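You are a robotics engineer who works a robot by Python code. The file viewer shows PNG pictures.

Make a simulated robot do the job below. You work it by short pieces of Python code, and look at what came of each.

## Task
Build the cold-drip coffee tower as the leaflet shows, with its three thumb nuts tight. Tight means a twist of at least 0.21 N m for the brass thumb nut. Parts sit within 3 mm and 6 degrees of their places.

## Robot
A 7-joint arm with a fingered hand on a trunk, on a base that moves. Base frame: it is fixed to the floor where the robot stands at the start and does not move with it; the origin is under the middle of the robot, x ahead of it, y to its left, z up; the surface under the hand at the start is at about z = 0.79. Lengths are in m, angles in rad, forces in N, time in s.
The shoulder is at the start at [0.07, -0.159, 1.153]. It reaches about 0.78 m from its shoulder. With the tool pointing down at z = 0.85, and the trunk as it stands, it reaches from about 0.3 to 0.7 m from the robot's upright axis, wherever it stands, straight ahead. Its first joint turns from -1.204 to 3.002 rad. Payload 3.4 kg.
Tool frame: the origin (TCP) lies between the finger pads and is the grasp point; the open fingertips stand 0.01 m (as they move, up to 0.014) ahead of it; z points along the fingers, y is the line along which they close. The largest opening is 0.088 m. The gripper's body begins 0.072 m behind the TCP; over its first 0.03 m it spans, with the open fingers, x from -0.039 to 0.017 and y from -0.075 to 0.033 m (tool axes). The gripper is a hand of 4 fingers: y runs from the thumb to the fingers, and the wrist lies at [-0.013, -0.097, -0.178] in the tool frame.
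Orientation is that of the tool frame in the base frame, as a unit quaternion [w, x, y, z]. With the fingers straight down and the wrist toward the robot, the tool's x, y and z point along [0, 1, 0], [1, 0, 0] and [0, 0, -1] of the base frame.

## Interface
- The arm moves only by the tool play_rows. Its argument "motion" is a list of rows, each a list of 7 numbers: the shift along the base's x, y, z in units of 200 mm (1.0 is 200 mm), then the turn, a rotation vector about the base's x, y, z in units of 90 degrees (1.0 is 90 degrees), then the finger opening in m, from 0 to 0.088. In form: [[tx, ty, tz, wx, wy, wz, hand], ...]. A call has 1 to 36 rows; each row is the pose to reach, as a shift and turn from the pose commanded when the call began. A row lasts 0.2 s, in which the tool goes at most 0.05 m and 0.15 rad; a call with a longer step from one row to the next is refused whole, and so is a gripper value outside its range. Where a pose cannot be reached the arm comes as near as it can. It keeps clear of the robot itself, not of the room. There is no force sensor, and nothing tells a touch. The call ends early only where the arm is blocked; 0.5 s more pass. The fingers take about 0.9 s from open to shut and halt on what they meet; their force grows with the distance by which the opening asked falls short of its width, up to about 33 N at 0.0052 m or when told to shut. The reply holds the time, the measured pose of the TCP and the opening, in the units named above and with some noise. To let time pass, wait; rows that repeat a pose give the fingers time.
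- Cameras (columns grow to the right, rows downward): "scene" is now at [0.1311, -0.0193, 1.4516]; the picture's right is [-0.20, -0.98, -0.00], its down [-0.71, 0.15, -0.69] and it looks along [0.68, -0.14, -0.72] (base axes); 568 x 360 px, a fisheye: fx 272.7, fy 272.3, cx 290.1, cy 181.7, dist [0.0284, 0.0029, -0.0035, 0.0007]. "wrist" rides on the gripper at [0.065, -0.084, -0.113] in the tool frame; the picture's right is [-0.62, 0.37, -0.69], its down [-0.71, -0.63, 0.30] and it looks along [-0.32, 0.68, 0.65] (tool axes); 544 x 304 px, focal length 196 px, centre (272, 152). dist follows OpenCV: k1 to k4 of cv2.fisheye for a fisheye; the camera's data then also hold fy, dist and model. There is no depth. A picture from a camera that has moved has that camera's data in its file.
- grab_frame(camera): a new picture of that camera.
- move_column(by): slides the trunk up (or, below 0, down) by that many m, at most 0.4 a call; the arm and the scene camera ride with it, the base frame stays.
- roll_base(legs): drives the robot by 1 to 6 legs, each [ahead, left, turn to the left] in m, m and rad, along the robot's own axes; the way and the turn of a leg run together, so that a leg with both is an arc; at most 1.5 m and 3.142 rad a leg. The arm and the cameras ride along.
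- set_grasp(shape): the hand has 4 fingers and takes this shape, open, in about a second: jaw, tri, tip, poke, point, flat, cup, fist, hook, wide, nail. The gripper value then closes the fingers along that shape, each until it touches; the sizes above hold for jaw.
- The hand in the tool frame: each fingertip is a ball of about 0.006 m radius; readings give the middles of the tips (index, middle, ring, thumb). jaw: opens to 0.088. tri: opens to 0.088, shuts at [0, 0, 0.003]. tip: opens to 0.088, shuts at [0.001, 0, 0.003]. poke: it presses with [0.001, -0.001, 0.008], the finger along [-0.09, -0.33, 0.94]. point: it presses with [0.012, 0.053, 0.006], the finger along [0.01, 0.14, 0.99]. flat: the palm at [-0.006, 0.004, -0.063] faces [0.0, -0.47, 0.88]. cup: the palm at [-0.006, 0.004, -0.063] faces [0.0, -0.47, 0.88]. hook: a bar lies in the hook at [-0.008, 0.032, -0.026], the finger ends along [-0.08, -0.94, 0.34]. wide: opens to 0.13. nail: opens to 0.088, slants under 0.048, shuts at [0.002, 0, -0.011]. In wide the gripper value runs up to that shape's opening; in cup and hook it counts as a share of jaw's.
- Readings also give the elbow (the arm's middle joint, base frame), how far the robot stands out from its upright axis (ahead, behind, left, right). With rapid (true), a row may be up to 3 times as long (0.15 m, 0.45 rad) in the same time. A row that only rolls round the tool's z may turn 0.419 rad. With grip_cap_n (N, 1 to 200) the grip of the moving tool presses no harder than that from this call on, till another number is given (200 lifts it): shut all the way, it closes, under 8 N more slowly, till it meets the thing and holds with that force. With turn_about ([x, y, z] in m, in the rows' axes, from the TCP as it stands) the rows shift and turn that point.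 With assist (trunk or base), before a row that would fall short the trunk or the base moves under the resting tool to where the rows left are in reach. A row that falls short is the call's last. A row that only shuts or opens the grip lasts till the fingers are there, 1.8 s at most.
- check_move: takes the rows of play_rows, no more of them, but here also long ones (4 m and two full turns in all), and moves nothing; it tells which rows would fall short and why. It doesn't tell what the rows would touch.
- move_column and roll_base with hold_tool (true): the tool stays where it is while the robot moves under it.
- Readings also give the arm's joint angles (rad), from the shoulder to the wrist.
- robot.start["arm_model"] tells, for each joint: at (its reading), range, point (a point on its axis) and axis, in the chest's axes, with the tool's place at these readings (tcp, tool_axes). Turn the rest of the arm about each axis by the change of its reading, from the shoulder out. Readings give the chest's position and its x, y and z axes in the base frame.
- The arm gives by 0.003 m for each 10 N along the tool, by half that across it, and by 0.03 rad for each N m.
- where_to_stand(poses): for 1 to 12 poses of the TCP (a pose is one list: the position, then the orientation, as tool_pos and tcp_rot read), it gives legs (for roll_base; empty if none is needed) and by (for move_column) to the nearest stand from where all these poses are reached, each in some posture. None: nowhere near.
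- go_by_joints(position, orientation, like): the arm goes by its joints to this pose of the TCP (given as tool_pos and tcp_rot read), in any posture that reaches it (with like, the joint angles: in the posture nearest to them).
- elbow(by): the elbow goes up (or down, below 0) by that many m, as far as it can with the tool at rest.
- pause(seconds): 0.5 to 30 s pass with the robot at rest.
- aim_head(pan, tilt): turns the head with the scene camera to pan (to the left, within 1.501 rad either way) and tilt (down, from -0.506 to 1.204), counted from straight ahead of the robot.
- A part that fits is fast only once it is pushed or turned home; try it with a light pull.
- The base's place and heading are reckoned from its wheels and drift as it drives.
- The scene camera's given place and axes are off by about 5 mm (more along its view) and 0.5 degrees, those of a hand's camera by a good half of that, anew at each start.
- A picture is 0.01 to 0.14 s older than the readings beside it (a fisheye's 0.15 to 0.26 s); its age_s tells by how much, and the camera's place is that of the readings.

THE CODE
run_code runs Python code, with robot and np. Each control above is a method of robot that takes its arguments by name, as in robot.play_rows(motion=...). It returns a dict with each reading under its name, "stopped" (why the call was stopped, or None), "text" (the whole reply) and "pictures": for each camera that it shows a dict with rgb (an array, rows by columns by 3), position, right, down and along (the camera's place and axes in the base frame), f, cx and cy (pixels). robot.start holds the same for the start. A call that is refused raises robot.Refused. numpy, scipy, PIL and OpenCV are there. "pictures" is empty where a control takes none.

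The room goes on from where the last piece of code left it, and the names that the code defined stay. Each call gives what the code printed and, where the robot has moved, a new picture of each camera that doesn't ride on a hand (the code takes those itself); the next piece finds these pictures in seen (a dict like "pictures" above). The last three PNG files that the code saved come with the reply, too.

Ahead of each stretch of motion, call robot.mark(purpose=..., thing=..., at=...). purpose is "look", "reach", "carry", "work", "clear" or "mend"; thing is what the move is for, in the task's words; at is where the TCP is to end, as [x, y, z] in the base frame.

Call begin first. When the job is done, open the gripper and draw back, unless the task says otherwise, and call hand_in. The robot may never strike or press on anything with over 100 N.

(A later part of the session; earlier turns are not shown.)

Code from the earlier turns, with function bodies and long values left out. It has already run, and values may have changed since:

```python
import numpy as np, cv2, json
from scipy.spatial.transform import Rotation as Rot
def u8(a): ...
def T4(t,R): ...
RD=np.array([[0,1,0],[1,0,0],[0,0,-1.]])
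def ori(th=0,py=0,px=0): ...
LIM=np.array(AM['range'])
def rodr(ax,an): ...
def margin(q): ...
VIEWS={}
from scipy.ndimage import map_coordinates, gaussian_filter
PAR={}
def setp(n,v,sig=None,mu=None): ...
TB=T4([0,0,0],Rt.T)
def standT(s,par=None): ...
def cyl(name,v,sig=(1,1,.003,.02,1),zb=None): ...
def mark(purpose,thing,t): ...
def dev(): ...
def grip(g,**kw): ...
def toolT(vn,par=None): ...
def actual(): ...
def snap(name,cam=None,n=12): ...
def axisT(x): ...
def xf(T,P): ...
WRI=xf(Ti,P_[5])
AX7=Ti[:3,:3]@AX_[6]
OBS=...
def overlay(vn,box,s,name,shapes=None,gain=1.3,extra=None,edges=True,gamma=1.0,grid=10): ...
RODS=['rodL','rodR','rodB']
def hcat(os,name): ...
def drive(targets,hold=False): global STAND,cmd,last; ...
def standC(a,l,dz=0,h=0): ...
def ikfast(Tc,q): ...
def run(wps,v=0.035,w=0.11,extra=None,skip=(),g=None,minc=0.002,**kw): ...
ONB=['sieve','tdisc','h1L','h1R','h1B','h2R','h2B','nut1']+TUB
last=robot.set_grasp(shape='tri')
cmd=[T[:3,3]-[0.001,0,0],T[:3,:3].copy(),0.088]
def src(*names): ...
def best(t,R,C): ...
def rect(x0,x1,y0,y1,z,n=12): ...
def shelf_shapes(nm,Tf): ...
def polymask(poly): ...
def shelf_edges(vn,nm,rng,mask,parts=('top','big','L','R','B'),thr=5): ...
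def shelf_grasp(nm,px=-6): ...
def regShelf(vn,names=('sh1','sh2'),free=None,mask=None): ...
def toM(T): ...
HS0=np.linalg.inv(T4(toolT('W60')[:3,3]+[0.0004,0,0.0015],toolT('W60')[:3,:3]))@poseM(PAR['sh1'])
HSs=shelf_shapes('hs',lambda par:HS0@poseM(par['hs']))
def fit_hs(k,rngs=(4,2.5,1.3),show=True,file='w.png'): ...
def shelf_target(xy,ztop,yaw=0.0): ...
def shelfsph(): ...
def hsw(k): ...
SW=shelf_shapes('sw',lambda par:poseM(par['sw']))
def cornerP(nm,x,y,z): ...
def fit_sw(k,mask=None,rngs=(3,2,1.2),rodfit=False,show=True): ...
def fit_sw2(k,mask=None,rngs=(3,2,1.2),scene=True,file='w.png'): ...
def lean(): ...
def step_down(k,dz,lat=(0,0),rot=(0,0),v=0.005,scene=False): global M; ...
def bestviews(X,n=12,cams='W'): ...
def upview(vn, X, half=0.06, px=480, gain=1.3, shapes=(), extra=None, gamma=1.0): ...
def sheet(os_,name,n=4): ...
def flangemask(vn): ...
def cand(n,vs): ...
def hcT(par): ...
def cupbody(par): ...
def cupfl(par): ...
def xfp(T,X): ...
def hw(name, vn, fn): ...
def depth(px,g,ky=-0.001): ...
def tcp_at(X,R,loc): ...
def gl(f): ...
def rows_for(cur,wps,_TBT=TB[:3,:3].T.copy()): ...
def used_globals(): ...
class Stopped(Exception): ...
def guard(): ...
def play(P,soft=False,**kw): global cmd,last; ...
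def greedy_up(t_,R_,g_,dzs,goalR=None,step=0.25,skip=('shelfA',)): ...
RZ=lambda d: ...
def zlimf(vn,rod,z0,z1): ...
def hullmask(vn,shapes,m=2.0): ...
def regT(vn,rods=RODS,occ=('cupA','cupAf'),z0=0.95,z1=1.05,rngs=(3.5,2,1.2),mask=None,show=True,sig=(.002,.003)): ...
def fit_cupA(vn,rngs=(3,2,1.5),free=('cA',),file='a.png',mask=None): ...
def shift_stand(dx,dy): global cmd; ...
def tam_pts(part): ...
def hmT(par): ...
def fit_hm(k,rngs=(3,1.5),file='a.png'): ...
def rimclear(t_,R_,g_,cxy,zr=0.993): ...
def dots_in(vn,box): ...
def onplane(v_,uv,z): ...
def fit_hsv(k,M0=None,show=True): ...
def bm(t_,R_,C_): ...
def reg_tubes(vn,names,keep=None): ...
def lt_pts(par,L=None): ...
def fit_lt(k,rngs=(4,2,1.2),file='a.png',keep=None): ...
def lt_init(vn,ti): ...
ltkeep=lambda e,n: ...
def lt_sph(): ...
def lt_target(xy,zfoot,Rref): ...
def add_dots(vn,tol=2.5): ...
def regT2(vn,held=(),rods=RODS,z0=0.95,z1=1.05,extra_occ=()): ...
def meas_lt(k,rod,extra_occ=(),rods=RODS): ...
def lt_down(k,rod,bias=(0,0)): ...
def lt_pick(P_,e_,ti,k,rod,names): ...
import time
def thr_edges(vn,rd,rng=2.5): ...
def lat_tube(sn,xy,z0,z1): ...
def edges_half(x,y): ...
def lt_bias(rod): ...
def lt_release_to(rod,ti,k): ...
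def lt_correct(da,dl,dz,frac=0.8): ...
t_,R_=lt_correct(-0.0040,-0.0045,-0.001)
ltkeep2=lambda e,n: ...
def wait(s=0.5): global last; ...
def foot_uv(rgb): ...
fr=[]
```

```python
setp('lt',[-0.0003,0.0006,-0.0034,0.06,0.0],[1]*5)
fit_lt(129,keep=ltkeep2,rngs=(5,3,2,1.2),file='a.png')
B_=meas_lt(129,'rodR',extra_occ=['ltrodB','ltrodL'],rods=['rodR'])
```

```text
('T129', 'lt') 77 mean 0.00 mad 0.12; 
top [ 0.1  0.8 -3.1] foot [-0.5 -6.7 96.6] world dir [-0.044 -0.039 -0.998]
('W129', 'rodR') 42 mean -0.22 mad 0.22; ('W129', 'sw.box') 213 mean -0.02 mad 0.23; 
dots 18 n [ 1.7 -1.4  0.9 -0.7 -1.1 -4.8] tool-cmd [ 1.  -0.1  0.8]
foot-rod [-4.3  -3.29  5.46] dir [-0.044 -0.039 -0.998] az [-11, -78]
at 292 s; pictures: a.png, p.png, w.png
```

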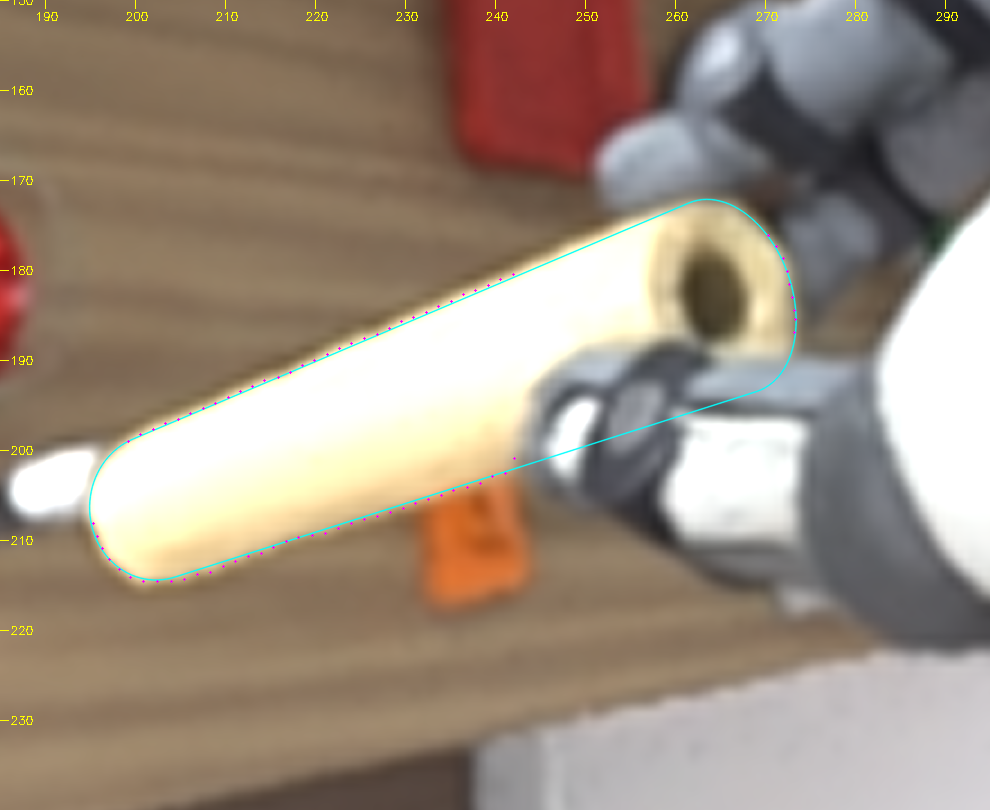

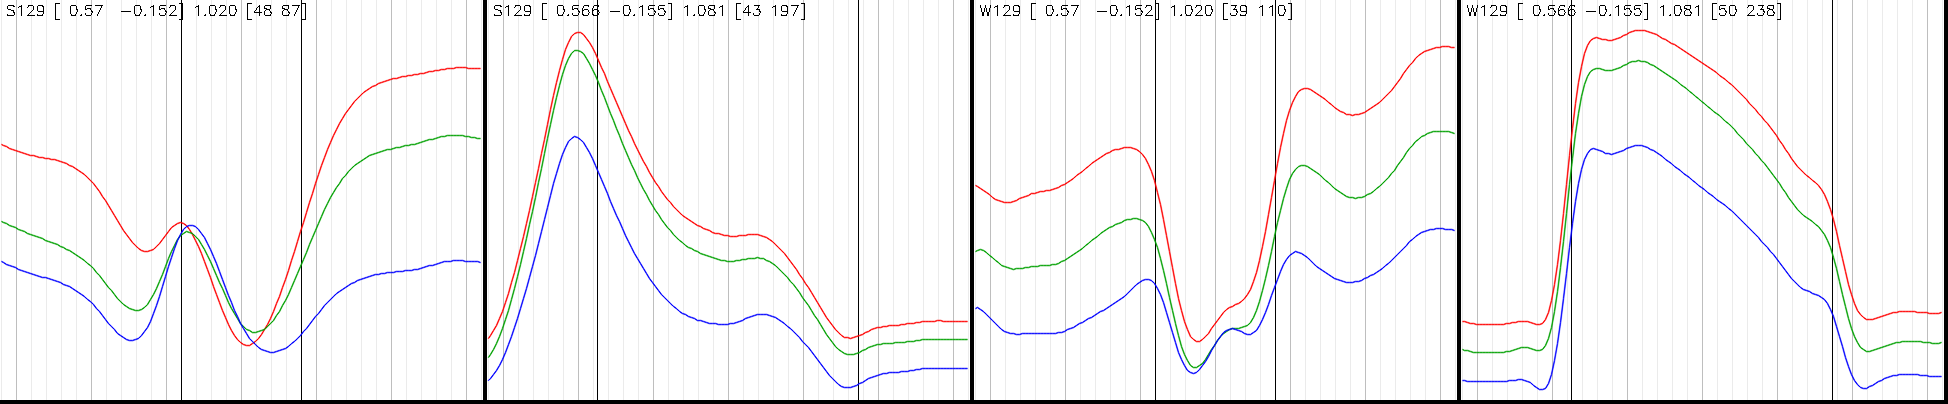

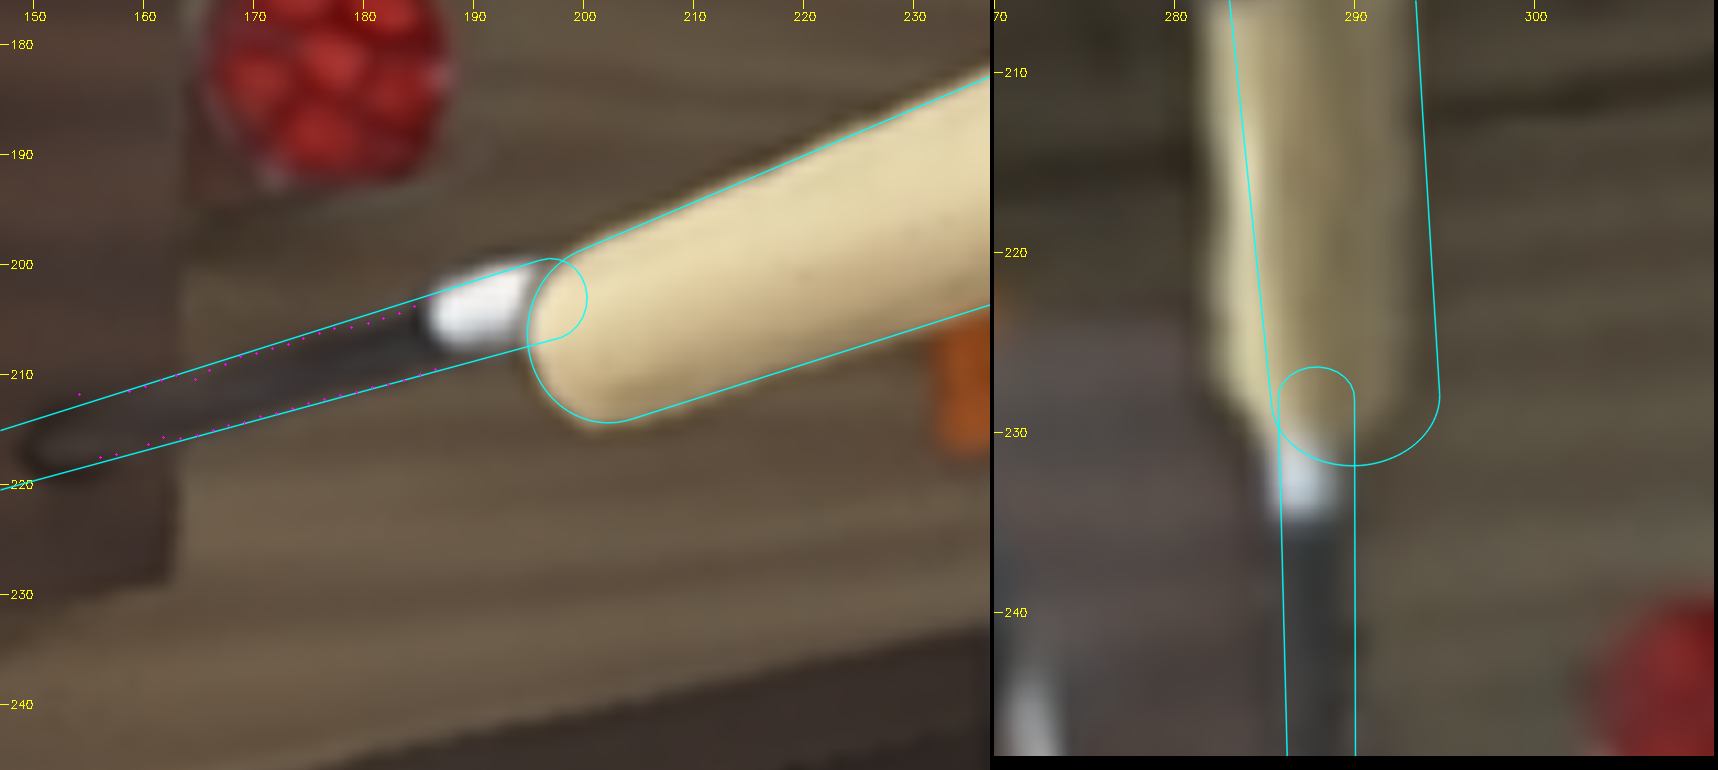

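```python
t_,R_=lt_correct(0.0043,0.0025,0.0,frac=0.8)
play([(t_,R_,0.0)]*4,grip_cap_n=9); dev(); snap('W130'); snap('S130'); print(last['fingertips'])
fit_lt(130,keep=ltkeep2,rngs=(7,5,3,2,1.2),file=None)
B_=meas_lt(130,'rodR',extra_occ=['ltrodB','ltrodL'],rods=['rodR'])
```

```text
t 292.7 pos [ 0.5684 -0.1506  1.1731] err mm [-0.9  1.   0.5] mrad [-0.  1. -0.] open 0.0074 stopped None
  actual [ 0.5681 -0.1501  1.1724] dev mm [-1.2  1.5 -0.2] mrad [ 0.3 -1.1 -0.6]
[[0.0067, 0.0104, 0.0042], [-0.007, 0.0098, 0.0042], [-0.0216, -0.0029, -0.0549], [0.0012, -0.0127, 0.0034]]
('T130', 'lt') 73 mean 0.04 mad 0.08; 
top [-0.   0.6 -3.1] foot [ 1.1 -4.2 96.6] world dir [ 0.025 -0.011 -1.   ]
('W130', 'rodR') 37 mean -0.16 mad 0.29; ('W130', 'sw.box') 222 mean -0.01 mad 0.32; 
dots 18 n [ 2.8 -0.9  0.9  0.9 -2.9 -1.7] tool-cmd [-0.4 -0.6  1.3]
foot-rod [ 2.06 -1.17  6.02] dir [ 0.024 -0.009 -1.   ] az [-11, -76]
at 293 s; pictures: scene, p.png, w.png
```

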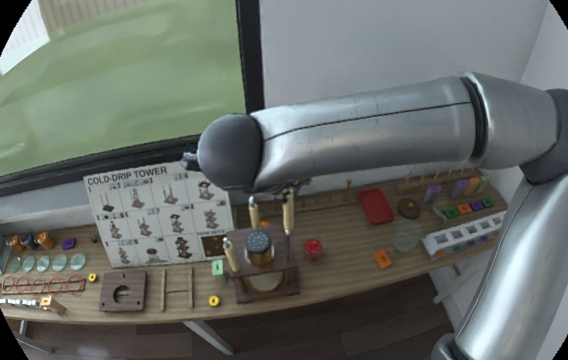

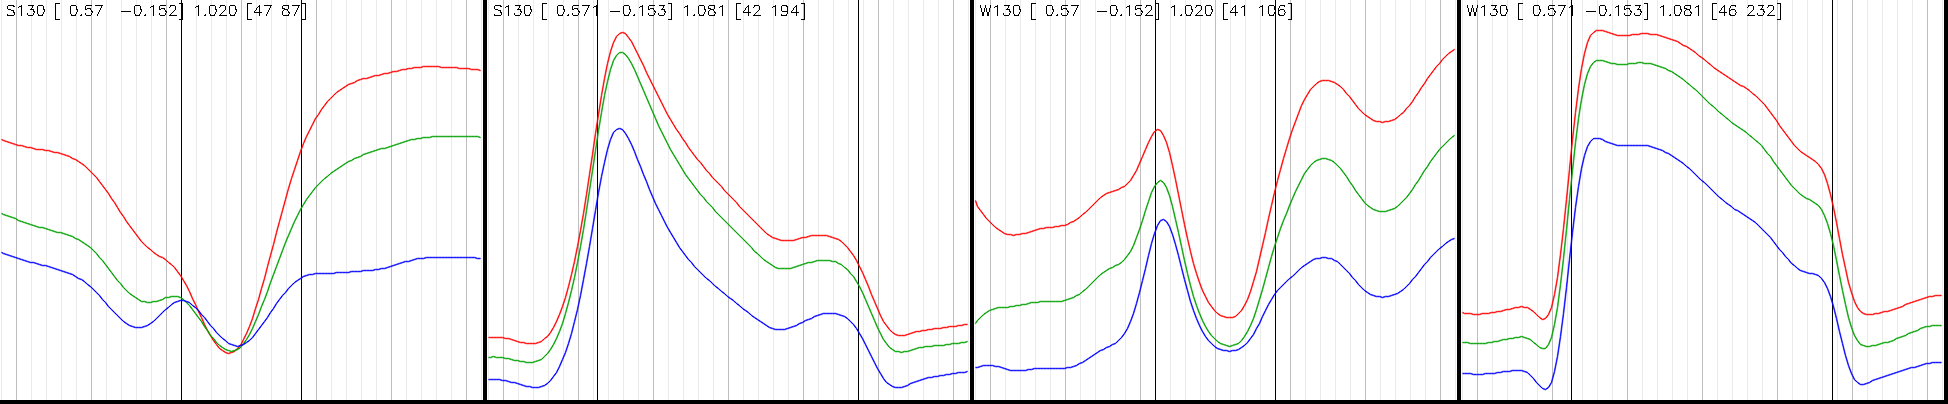

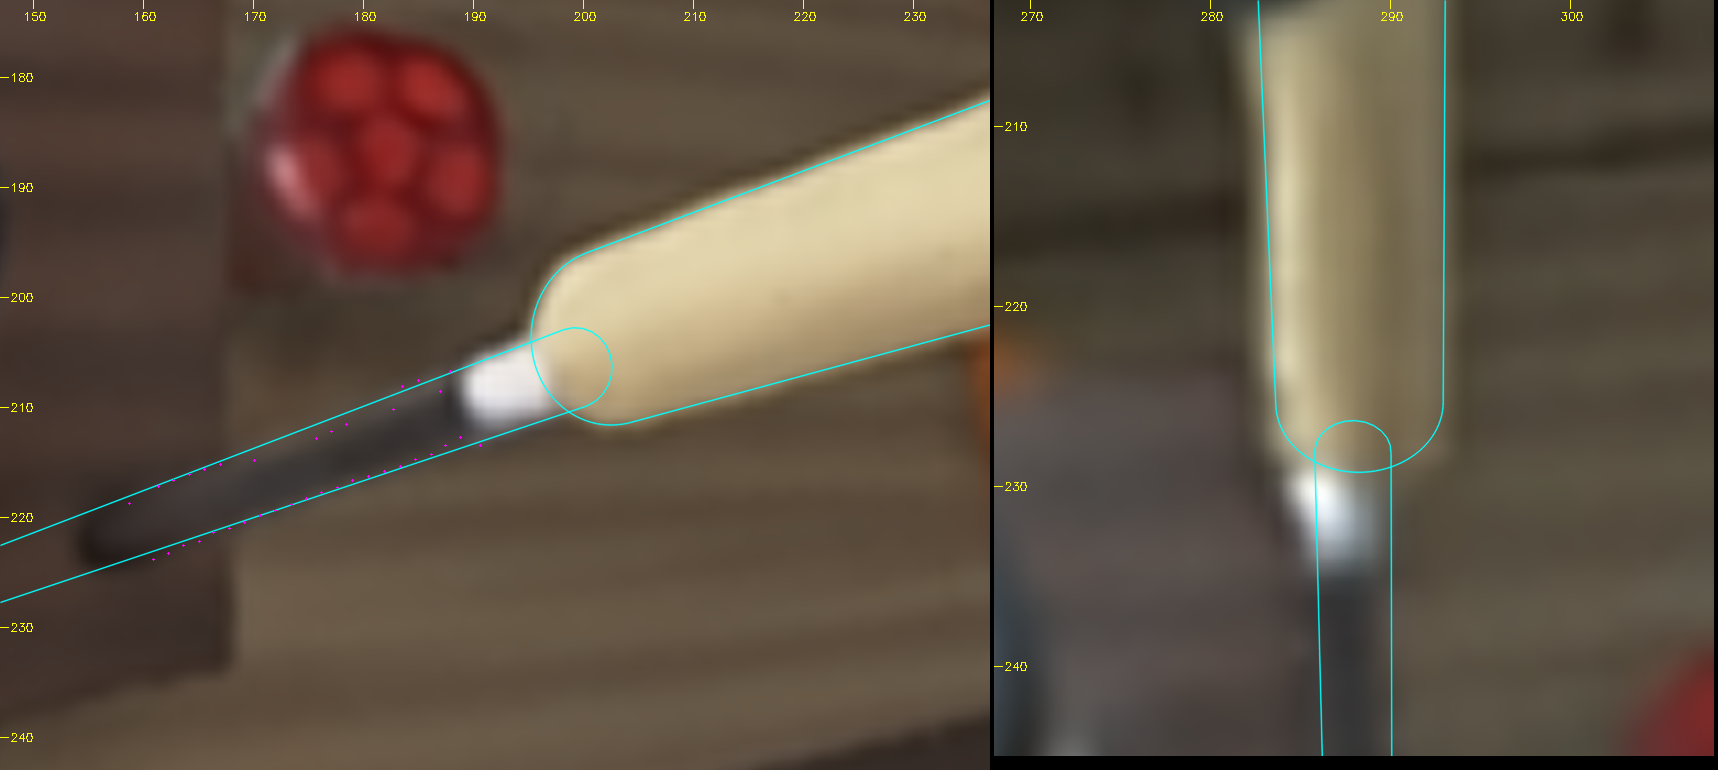

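```python
t_,R_=lt_correct(-0.0026,0.0024,-0.002,frac=0.0)
play([(t_,R_,0.0)]*4); dev(); snap('W131'); snap('S131'); print(last['fingertips'])
fit_lt(131,keep=ltkeep2,rngs=(7,5,3,2,1.2),file=None)
B_=meas_lt(131,'rodR',extra_occ=['ltrodB','ltrodL'],rods=['rodR'])
```

```text
t 293.6 pos [ 0.5676 -0.1472  1.1702] err mm [ 1.   2.1 -0.4] mrad [ 1. -0. -0.] open 0.0074 stopped None
  actual [ 0.567  -0.1479  1.1704] dev mm [ 0.3  1.3 -0.2] mrad [ 0.7 -2.   0.4]
[[0.0067, 0.0104, 0.0042], [-0.007, 0.0098, 0.0042], [-0.0216, -0.0029, -0.0549], [0.0012, -0.0127, 0.0034]]
('T131', 'lt') 77 mean -0.00 mad 0.13; 
top [-0.3  0.5 -3.1] foot [ 1.  -4.2 96.7] world dir [ 0.029 -0.011 -1.   ]
('W131', 'rodR') 43 mean -0.31 mad 0.45; ('W131', 'sw.box') 212 mean -0.01 mad 0.28; 
dots 18 n [ 1.6 -0.4  1.5 -0.9 -2.2 -4.8] tool-cmd [ 0.8 -0.6 -0. ]
foot-rod [0.35 1.03 2.63] dir [ 0.025 -0.01  -1.   ] az [-11, -76]
at 294 s; pictures: scene, p.png, w.png
```

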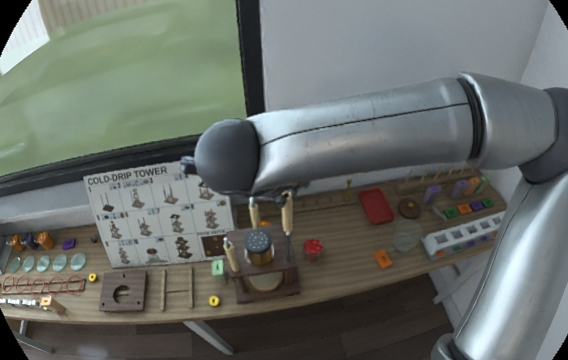

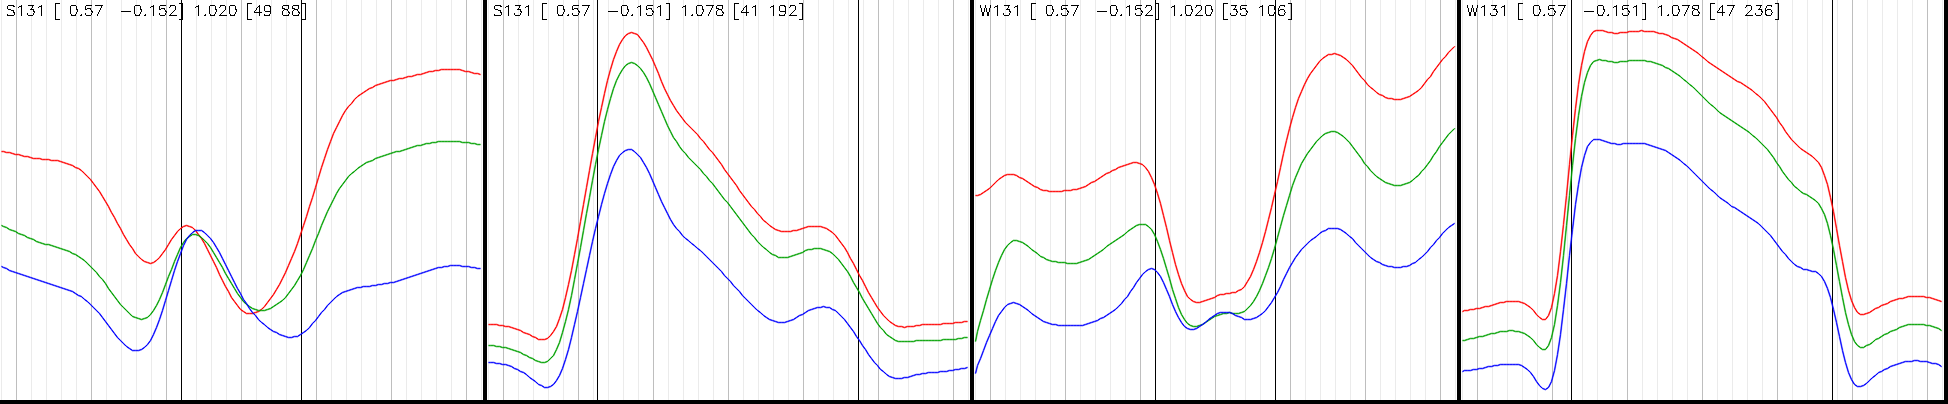

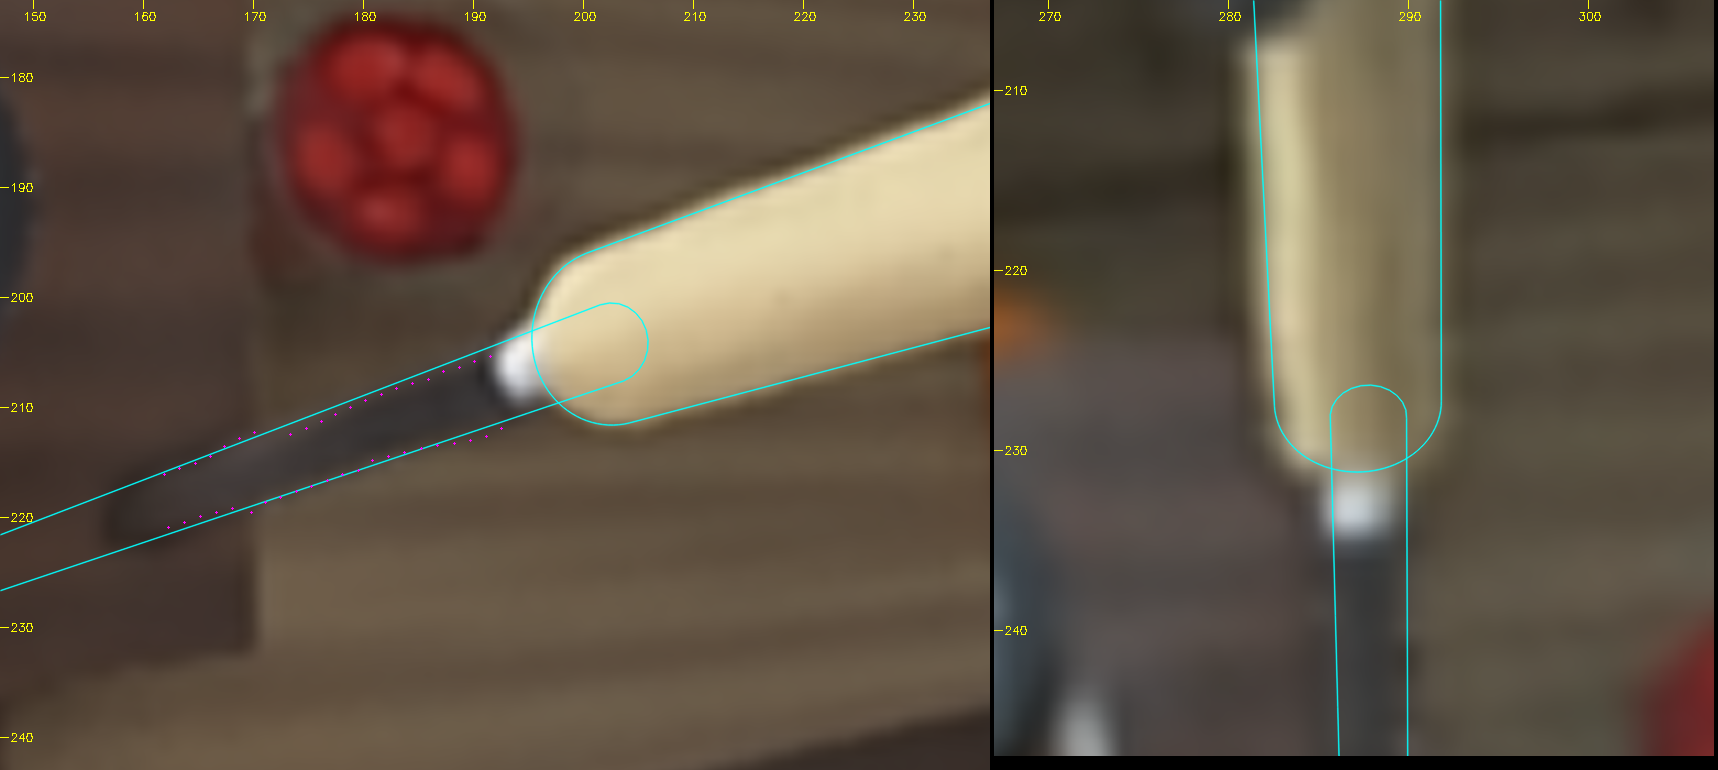

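```python
t_=cmd[0]+[-0.0004,-0.0004,0]; z0_=PAR['lt'][2]
play([(t_+[0,0,dz_],cmd[1],0.0) for dz_ in(-0.002,-0.005,-0.008,-0.010)]); dev(); snap('W132'); print(last['fingertips'])
fit_lt(132,keep=ltkeep,file=None); hcat([overlay(v_,(180,150,290,240),9,None,shapes=['lt'],gain=1.0) for v_ in('T131','T132')],'a.png')
if abs(PAR['lt'][2]-z0_)<0.001 and abs(actual()[2,3]-cmd[0][2])<0.002:
    ok_=lt_down(133,'rodR',lt_bias('rodR'))
    hcat([overlay(v_,(180,140,305,240),7,None,shapes=['lt'],gain=1.0) for v_ in('T133','T134') if v_ in VIEWS],'b.png')
```

```text
t 294.9 pos [ 0.5658 -0.149   1.1621] err mm [-0.4  0.6  1.5] mrad [ 1. -0. -0.] open 0.0082 stopped None
  actual [ 0.5659 -0.1496  1.1612] dev mm [-0.4  0.   0.6] mrad [ 0.9 -1.2 -0.4]
[[0.0067, 0.0104, 0.0042], [-0.0066, 0.0107, 0.004], [-0.0216, -0.0029, -0.0549], [0.0, -0.0128, 0.0032]]
('T132', 'lt') 84 mean 0.15 mad 0.17; 
top [-0.6  0.8 -3.7] foot [ 1.8 -5.3 96. ] world dir [ 0.025  0.007 -1.   ]
bias [-1.1  2.6]
[ 0.56869069 -0.14966897  1.03991785]
[('fing/rodB', 94.7), ('thumb/cupA', 101.5), ('fing/cupA', 103.0), ('fing/ltrodB', 104.0), ('thumb/rodL', 104.6), ('thumb/rodB', 106.2)] | margin [0.45 0.87 1.5  0.32 1.19 0.42 1.99] | q [ 2.44  0.47  1.    2.2   1.58  1.53 -0.9 ] sw 49 | 
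t 296.6 pos [ 0.5675 -0.1498  1.1086] err mm [ 0.  -0.2  0. ] mrad [ 1. -0. -0.] open 0.0081 stopped None
  actual [ 0.5663 -0.1499  1.1086] dev mm [-1.2 -0.2  0. ] mrad [ 0.1 -0.7  0.2]
('T133', 'lt') 85 mean 0.00 mad 0.12; 
top [-0.4  0.9 -3.8] foot [ 2.3 -5.4 95.9] world dir [ 0.025  0.01  -1.   ]
[('thumb/cupA', 41.3), ('fing/cupA', 42.7), ('cam/rodL', 64.8), ('fing/ltrodB', 81.1), ('fing/rodB', 83.9), ('thumb/shelfA', 87.0)] | margin [0.55 0.82 1.56 0.29 1.31 0.47 2.11] | q [ 2.29  0.41  0.91  2.22  1.4   1.46 -0.74] sw 49 | 
t 298.2 pos [ 0.5683 -0.1498  1.0417] err mm [-0.4 -0.1  1.8] mrad [ 1. -0. -0.] open 0.0083 stopped None
  actual [ 0.5681 -0.1495  1.0406] dev mm [-0.6  0.2  0.7] mrad [ 0.3 -1.4 -0. ]
('T134', 'lt') 81 mean 0.05 mad 0.30; 
top [-0.7  0.5 -3.4] foot [ 0.4 -5.7 96.3] world dir [ 0.015 -0.003 -1.   ]
[[0.0078, 0.0101, 0.0042], [-0.0066, 0.0107, 0.004], [-0.0216, -0.0029, -0.0549], [0.0012, -0.0128, 0.0034]]
at 298 s; pictures: scene, a.png, b.png
```

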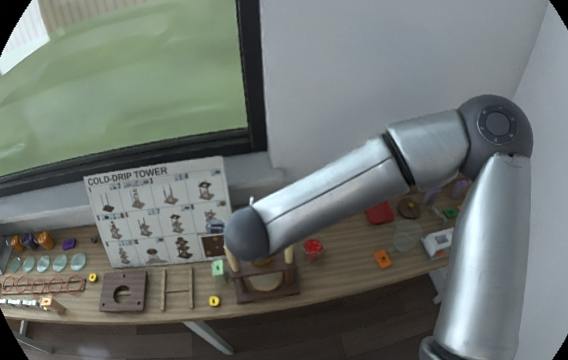

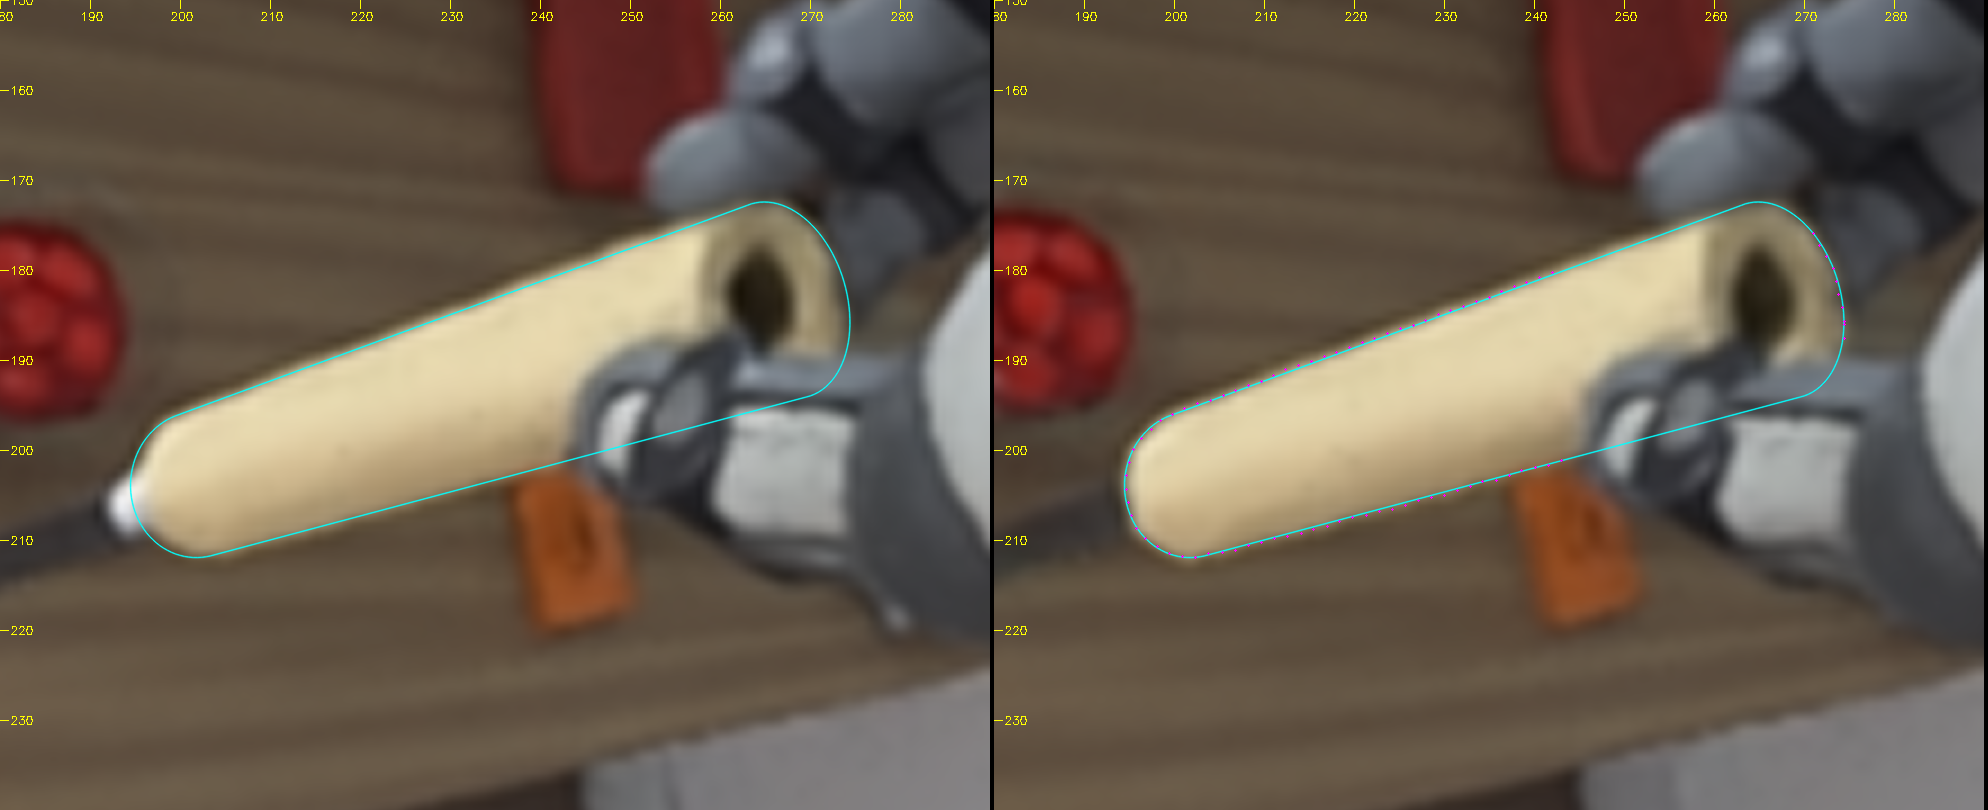

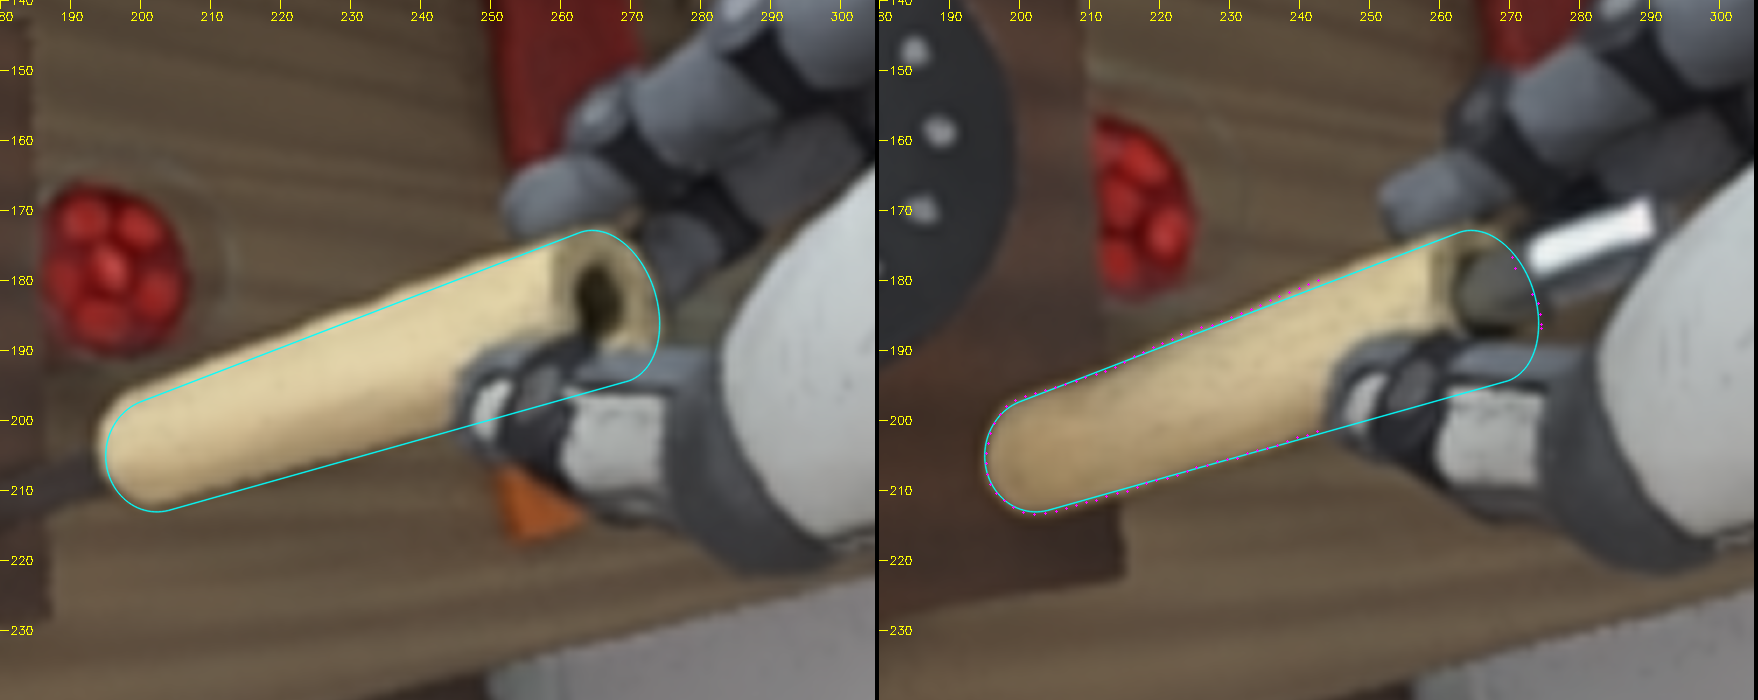

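```python
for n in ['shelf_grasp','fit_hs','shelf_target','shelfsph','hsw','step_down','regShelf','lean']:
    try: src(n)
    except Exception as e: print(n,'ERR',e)
print(HS0.round(4),PAR['hs'],PAR['sh2'],PAR['sh1'],OBS['shelf2'],SW,HSs)
for k_ in range(57,78):
    v_='W%d'%k_
    if v_ in VIEWS:
        r_=VIEWS[v_]['r']; print(v_,VIEWS[v_]['stand'],r_['time'],toolT(v_)[:3,3].round(4),Rot.from_matrix(toolT(v_)[:3,:3]@RD.T).as_euler('zyx',degrees=True).round(1),r_['opening'],xf(standT(VIEWS[v_]['stand'])@TB,r_['robot x, y, heading'][:2]+[0])[:2].round(3),r_['joint angles'])
```

```text
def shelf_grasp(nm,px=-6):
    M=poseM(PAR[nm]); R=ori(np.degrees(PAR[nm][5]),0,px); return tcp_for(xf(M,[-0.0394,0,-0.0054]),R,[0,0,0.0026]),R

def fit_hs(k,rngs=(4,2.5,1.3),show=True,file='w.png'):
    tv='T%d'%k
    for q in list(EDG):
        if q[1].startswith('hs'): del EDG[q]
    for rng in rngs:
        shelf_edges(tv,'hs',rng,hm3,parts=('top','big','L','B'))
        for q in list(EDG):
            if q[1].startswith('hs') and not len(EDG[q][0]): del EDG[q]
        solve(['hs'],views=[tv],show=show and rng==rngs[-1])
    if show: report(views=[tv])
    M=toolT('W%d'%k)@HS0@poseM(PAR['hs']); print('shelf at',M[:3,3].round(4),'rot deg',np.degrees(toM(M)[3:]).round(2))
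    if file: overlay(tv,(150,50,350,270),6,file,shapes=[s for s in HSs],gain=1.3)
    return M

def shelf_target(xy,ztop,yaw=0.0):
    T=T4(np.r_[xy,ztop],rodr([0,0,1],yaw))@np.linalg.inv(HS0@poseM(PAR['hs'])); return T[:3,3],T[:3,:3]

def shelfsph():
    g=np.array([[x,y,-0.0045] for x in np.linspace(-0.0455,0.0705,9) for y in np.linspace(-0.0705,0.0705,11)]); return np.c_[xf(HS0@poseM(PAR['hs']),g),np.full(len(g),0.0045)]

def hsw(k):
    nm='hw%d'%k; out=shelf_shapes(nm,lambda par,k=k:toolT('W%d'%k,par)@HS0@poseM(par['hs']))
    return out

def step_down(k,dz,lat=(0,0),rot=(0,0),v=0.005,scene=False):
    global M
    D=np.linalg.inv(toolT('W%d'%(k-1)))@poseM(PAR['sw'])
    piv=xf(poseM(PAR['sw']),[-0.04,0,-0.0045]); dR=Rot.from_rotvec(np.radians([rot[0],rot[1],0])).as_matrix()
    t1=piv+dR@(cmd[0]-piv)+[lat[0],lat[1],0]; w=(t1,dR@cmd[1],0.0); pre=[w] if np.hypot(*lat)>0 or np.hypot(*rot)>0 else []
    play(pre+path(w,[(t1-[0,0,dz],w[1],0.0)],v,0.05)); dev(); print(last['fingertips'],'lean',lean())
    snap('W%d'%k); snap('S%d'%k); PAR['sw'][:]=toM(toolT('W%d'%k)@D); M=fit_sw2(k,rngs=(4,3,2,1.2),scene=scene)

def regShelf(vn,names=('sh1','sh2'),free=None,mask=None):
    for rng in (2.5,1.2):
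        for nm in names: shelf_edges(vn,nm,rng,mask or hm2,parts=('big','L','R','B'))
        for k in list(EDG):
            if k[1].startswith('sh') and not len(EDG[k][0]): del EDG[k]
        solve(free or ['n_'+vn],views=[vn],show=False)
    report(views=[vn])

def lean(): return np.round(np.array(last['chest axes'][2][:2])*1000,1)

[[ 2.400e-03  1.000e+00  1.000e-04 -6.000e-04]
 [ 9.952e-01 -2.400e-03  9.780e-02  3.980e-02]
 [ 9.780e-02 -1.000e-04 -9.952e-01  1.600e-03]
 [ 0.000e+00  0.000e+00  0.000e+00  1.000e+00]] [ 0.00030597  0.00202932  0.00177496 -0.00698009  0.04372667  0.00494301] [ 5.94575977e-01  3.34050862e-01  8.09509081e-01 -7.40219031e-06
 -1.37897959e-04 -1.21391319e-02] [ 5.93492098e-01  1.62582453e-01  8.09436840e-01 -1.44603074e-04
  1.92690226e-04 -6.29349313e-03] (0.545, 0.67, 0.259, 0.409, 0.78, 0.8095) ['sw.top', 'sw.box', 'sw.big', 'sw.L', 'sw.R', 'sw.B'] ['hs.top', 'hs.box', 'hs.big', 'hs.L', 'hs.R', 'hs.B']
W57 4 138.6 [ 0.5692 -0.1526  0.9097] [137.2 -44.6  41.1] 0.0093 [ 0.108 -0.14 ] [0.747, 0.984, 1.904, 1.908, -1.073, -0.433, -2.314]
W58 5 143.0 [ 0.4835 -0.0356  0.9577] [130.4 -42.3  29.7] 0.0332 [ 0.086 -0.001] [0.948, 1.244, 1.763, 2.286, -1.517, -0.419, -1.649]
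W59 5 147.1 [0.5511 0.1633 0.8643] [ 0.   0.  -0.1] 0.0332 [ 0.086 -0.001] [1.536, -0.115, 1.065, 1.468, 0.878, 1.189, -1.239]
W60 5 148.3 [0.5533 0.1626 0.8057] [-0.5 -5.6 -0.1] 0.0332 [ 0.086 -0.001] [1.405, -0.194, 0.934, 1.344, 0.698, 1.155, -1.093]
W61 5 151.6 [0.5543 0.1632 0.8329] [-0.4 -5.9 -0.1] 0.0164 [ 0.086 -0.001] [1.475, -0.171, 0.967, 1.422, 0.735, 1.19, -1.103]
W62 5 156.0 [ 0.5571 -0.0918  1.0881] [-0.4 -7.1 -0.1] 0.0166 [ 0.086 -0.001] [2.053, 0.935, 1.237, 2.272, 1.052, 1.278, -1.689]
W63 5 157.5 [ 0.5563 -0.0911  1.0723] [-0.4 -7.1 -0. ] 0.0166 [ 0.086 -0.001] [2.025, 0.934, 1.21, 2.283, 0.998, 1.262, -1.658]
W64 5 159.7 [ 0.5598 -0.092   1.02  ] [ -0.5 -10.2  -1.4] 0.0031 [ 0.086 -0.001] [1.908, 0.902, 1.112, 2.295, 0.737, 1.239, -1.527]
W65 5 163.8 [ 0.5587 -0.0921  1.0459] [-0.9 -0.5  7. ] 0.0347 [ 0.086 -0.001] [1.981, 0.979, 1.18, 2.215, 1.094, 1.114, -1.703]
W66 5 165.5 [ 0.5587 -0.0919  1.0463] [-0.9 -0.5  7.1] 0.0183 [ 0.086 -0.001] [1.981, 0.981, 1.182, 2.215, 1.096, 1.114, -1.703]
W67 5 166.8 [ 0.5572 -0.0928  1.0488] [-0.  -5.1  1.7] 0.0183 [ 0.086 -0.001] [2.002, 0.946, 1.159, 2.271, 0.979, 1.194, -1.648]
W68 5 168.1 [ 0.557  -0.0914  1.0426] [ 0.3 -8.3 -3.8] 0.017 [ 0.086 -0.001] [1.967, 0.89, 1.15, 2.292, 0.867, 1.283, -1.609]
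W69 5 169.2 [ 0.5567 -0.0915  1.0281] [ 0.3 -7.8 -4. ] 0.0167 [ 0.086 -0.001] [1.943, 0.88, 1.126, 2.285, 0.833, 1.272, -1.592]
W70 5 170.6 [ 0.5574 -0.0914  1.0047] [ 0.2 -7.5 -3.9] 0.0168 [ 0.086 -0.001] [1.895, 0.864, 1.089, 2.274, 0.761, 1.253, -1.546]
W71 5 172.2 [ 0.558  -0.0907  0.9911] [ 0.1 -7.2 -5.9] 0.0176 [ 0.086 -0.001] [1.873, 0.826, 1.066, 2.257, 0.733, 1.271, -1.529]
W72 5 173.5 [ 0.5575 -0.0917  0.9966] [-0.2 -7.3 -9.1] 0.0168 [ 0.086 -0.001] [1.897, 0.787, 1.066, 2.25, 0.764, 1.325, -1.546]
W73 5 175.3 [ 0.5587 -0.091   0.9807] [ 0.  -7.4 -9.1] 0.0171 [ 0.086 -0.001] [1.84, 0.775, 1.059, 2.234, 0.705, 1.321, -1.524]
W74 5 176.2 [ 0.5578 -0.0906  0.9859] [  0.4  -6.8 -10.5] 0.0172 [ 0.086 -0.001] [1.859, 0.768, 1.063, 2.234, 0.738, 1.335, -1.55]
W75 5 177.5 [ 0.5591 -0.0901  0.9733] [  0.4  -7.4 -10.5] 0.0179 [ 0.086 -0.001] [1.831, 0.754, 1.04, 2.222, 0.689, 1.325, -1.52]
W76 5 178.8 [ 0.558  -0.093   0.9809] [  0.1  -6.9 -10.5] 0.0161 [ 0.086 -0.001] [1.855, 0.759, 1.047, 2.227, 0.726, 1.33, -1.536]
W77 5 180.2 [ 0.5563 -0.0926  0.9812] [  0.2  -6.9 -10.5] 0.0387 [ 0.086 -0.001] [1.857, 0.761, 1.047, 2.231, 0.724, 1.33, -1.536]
at 298 s; pictures: none, as the robot has not moved
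```

```python
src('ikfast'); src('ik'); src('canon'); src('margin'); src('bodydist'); print(AX7,WRI)
t_=time.time()
def yawscan(xy,z,C_,q0,y0,dirn,ymax=260,mlim=0.08):
    q_=q0.copy(); Ci=np.linalg.inv(C_); out=[]
    for dy in range(0,ymax+1,6):
        q_,e_=ikfast(Ci@T4(np.r_[xy,z],ori(y0+dirn*dy)),q_)
        if e_>1e-3 or margin(q_)<mlim: break
        out.append((y0+dirn*dy,q_.copy()))
    return out
for a_,l_ in((0.0,0.0),(0.06,0.0),(0.06,0.17),(0.0,0.17),(0.12,0.17),(0.06,0.3)):
    C_=standC(a_,l_,0.05); s_=''
    for rd in RODS:
        b_=best(np.r_[PAR[rd][:2],1.065],ori(-30),C_)
        if b_ is None: s_+=' %s none'%rd; continue
        q0=np.array(b_[2]); u_=yawscan(PAR[rd][:2],1.065,C_,q0,-30,1); d_=yawscan(PAR[rd][:2],1.065,C_,q0,-30,-1)
        s_+=' | %s %d..%d (j%d,j%d)'%(rd,u_[-1][0],d_[-1][0],np.argmin(np.minimum(u_[-1][1]-LIM[:,0],LIM[:,1]-u_[-1][1]))+1,np.argmin(np.minimum(d_[-1][1]-LIM[:,0],LIM[:,1]-d_[-1][1]))+1)
    print(a_,l_,s_)
print(time.time()-t_)
```

```text
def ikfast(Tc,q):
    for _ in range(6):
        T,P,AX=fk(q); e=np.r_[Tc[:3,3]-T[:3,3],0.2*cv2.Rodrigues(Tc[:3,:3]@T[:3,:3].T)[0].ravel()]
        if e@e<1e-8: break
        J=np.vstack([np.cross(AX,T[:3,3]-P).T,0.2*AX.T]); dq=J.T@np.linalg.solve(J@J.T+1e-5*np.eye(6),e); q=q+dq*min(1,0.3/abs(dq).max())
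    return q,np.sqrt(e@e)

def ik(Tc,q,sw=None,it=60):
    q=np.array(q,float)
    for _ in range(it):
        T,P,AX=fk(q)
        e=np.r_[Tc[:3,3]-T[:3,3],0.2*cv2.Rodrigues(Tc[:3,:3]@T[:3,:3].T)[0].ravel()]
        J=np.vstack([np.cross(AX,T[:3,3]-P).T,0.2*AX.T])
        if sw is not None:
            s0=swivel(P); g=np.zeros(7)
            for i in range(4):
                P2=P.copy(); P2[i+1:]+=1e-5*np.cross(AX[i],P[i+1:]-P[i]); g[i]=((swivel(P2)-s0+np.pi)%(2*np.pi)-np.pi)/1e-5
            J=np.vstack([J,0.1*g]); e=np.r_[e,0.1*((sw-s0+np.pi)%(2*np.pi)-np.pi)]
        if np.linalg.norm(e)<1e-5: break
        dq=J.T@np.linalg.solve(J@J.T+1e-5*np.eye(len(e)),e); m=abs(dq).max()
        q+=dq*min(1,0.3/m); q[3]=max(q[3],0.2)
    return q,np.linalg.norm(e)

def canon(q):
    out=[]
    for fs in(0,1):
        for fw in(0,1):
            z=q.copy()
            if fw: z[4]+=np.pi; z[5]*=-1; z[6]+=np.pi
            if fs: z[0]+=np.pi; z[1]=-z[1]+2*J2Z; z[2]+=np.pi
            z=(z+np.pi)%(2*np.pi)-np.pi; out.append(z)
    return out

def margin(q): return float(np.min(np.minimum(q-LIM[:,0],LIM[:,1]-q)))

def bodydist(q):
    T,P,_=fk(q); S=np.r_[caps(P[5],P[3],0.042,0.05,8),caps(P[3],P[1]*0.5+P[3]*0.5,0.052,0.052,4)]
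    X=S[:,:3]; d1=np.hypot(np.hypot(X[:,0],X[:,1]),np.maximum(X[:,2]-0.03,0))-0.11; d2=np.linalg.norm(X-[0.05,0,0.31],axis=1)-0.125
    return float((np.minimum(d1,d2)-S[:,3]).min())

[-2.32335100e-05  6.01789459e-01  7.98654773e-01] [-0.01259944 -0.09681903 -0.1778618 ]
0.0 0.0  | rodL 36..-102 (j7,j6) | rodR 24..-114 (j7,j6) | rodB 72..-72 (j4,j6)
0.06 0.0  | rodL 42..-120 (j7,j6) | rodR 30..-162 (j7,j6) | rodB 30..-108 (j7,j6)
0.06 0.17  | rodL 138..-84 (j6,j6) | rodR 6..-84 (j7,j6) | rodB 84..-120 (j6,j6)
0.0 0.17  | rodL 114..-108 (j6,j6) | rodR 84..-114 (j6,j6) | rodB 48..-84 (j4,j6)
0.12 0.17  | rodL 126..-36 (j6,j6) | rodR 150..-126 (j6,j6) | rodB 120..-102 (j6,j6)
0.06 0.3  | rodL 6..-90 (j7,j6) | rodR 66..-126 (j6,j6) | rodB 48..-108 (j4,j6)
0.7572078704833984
at 298 s; pictures: none, as the robot has not moved
```

```python
rod='rodR'; OBS['lt'+rod]=np.array([*PAR[rod][:2],0.0087,1.043]); cyl('lt'+rod,[*PAR[rod][:2],0.943,1.0429,0.0087],(.0005,.0005,.001,.001,.0003))
t_=cmd[0].copy()
mark('clear','light spacer',t_+[0,0,0.07]); grip(0.032)
run([(t_+[0,0,0.035],cmd[1],0.032),(t_+[0.004,0.002,0.07],ori(-28,0,-3),0.033)],v=0.025,skip=('ltrodR',)); snap('W135'); snap('S135')
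Ps,Rs=shelf_grasp('sh2'); mark('reach','second shelf',Ps)
drive([(0.07,0.17,0.0)])
snap('S136'); snap('W136'); print(ONB)
overlay('S136',(140,130,420,330),6,'a.png',shapes=['rodL','rodR','rodB','sw.top','svA','ltrodL','ltrodR','ltrodB','sh2.top','sh2.big'],extra=[PAR[k_][:3] for k_ in('h2R','h2B','nut1')]);
```

```text
t 299.5 pos [ 0.5685 -0.15    1.0407] err mm [-0.2 -0.4  0.8] mrad [ 1. -0. -0.] open 0.0299 stopped None
[('fing/rodR', 8.6), ('thumb/rodR', 13.2), ('palm/rodR', 27.2), ('thumb/cupA', 44.3), ('fing/cupA', 50.3), ('cam/rodL', 69.6)] | margin [0.53 0.82 1.57 0.26 1.36 0.51 1.88] | q [ 2.44  0.58  1.    2.25  1.46  1.41 -1.12] sw 53 | 
t 301.0 pos [ 0.5718 -0.1476  1.1104] err mm [-0.9  0.1  0.5] mrad [-2. -3. -0.] open 0.0302 stopped None
  actual [ 0.571  -0.1473  1.1092] dev mm [-1.7  0.3 -0.7] mrad [-0.5 -1.6 -0.3]
t 303.4 stopped None base (array([0.07269951, 0.18278598]), np.float64(-0.004865972600075238)) tool [0.4973 0.1085 1.1097]
['h2R', 'h2B', 'nut1']
at 303 s; pictures: scene, a.png
```

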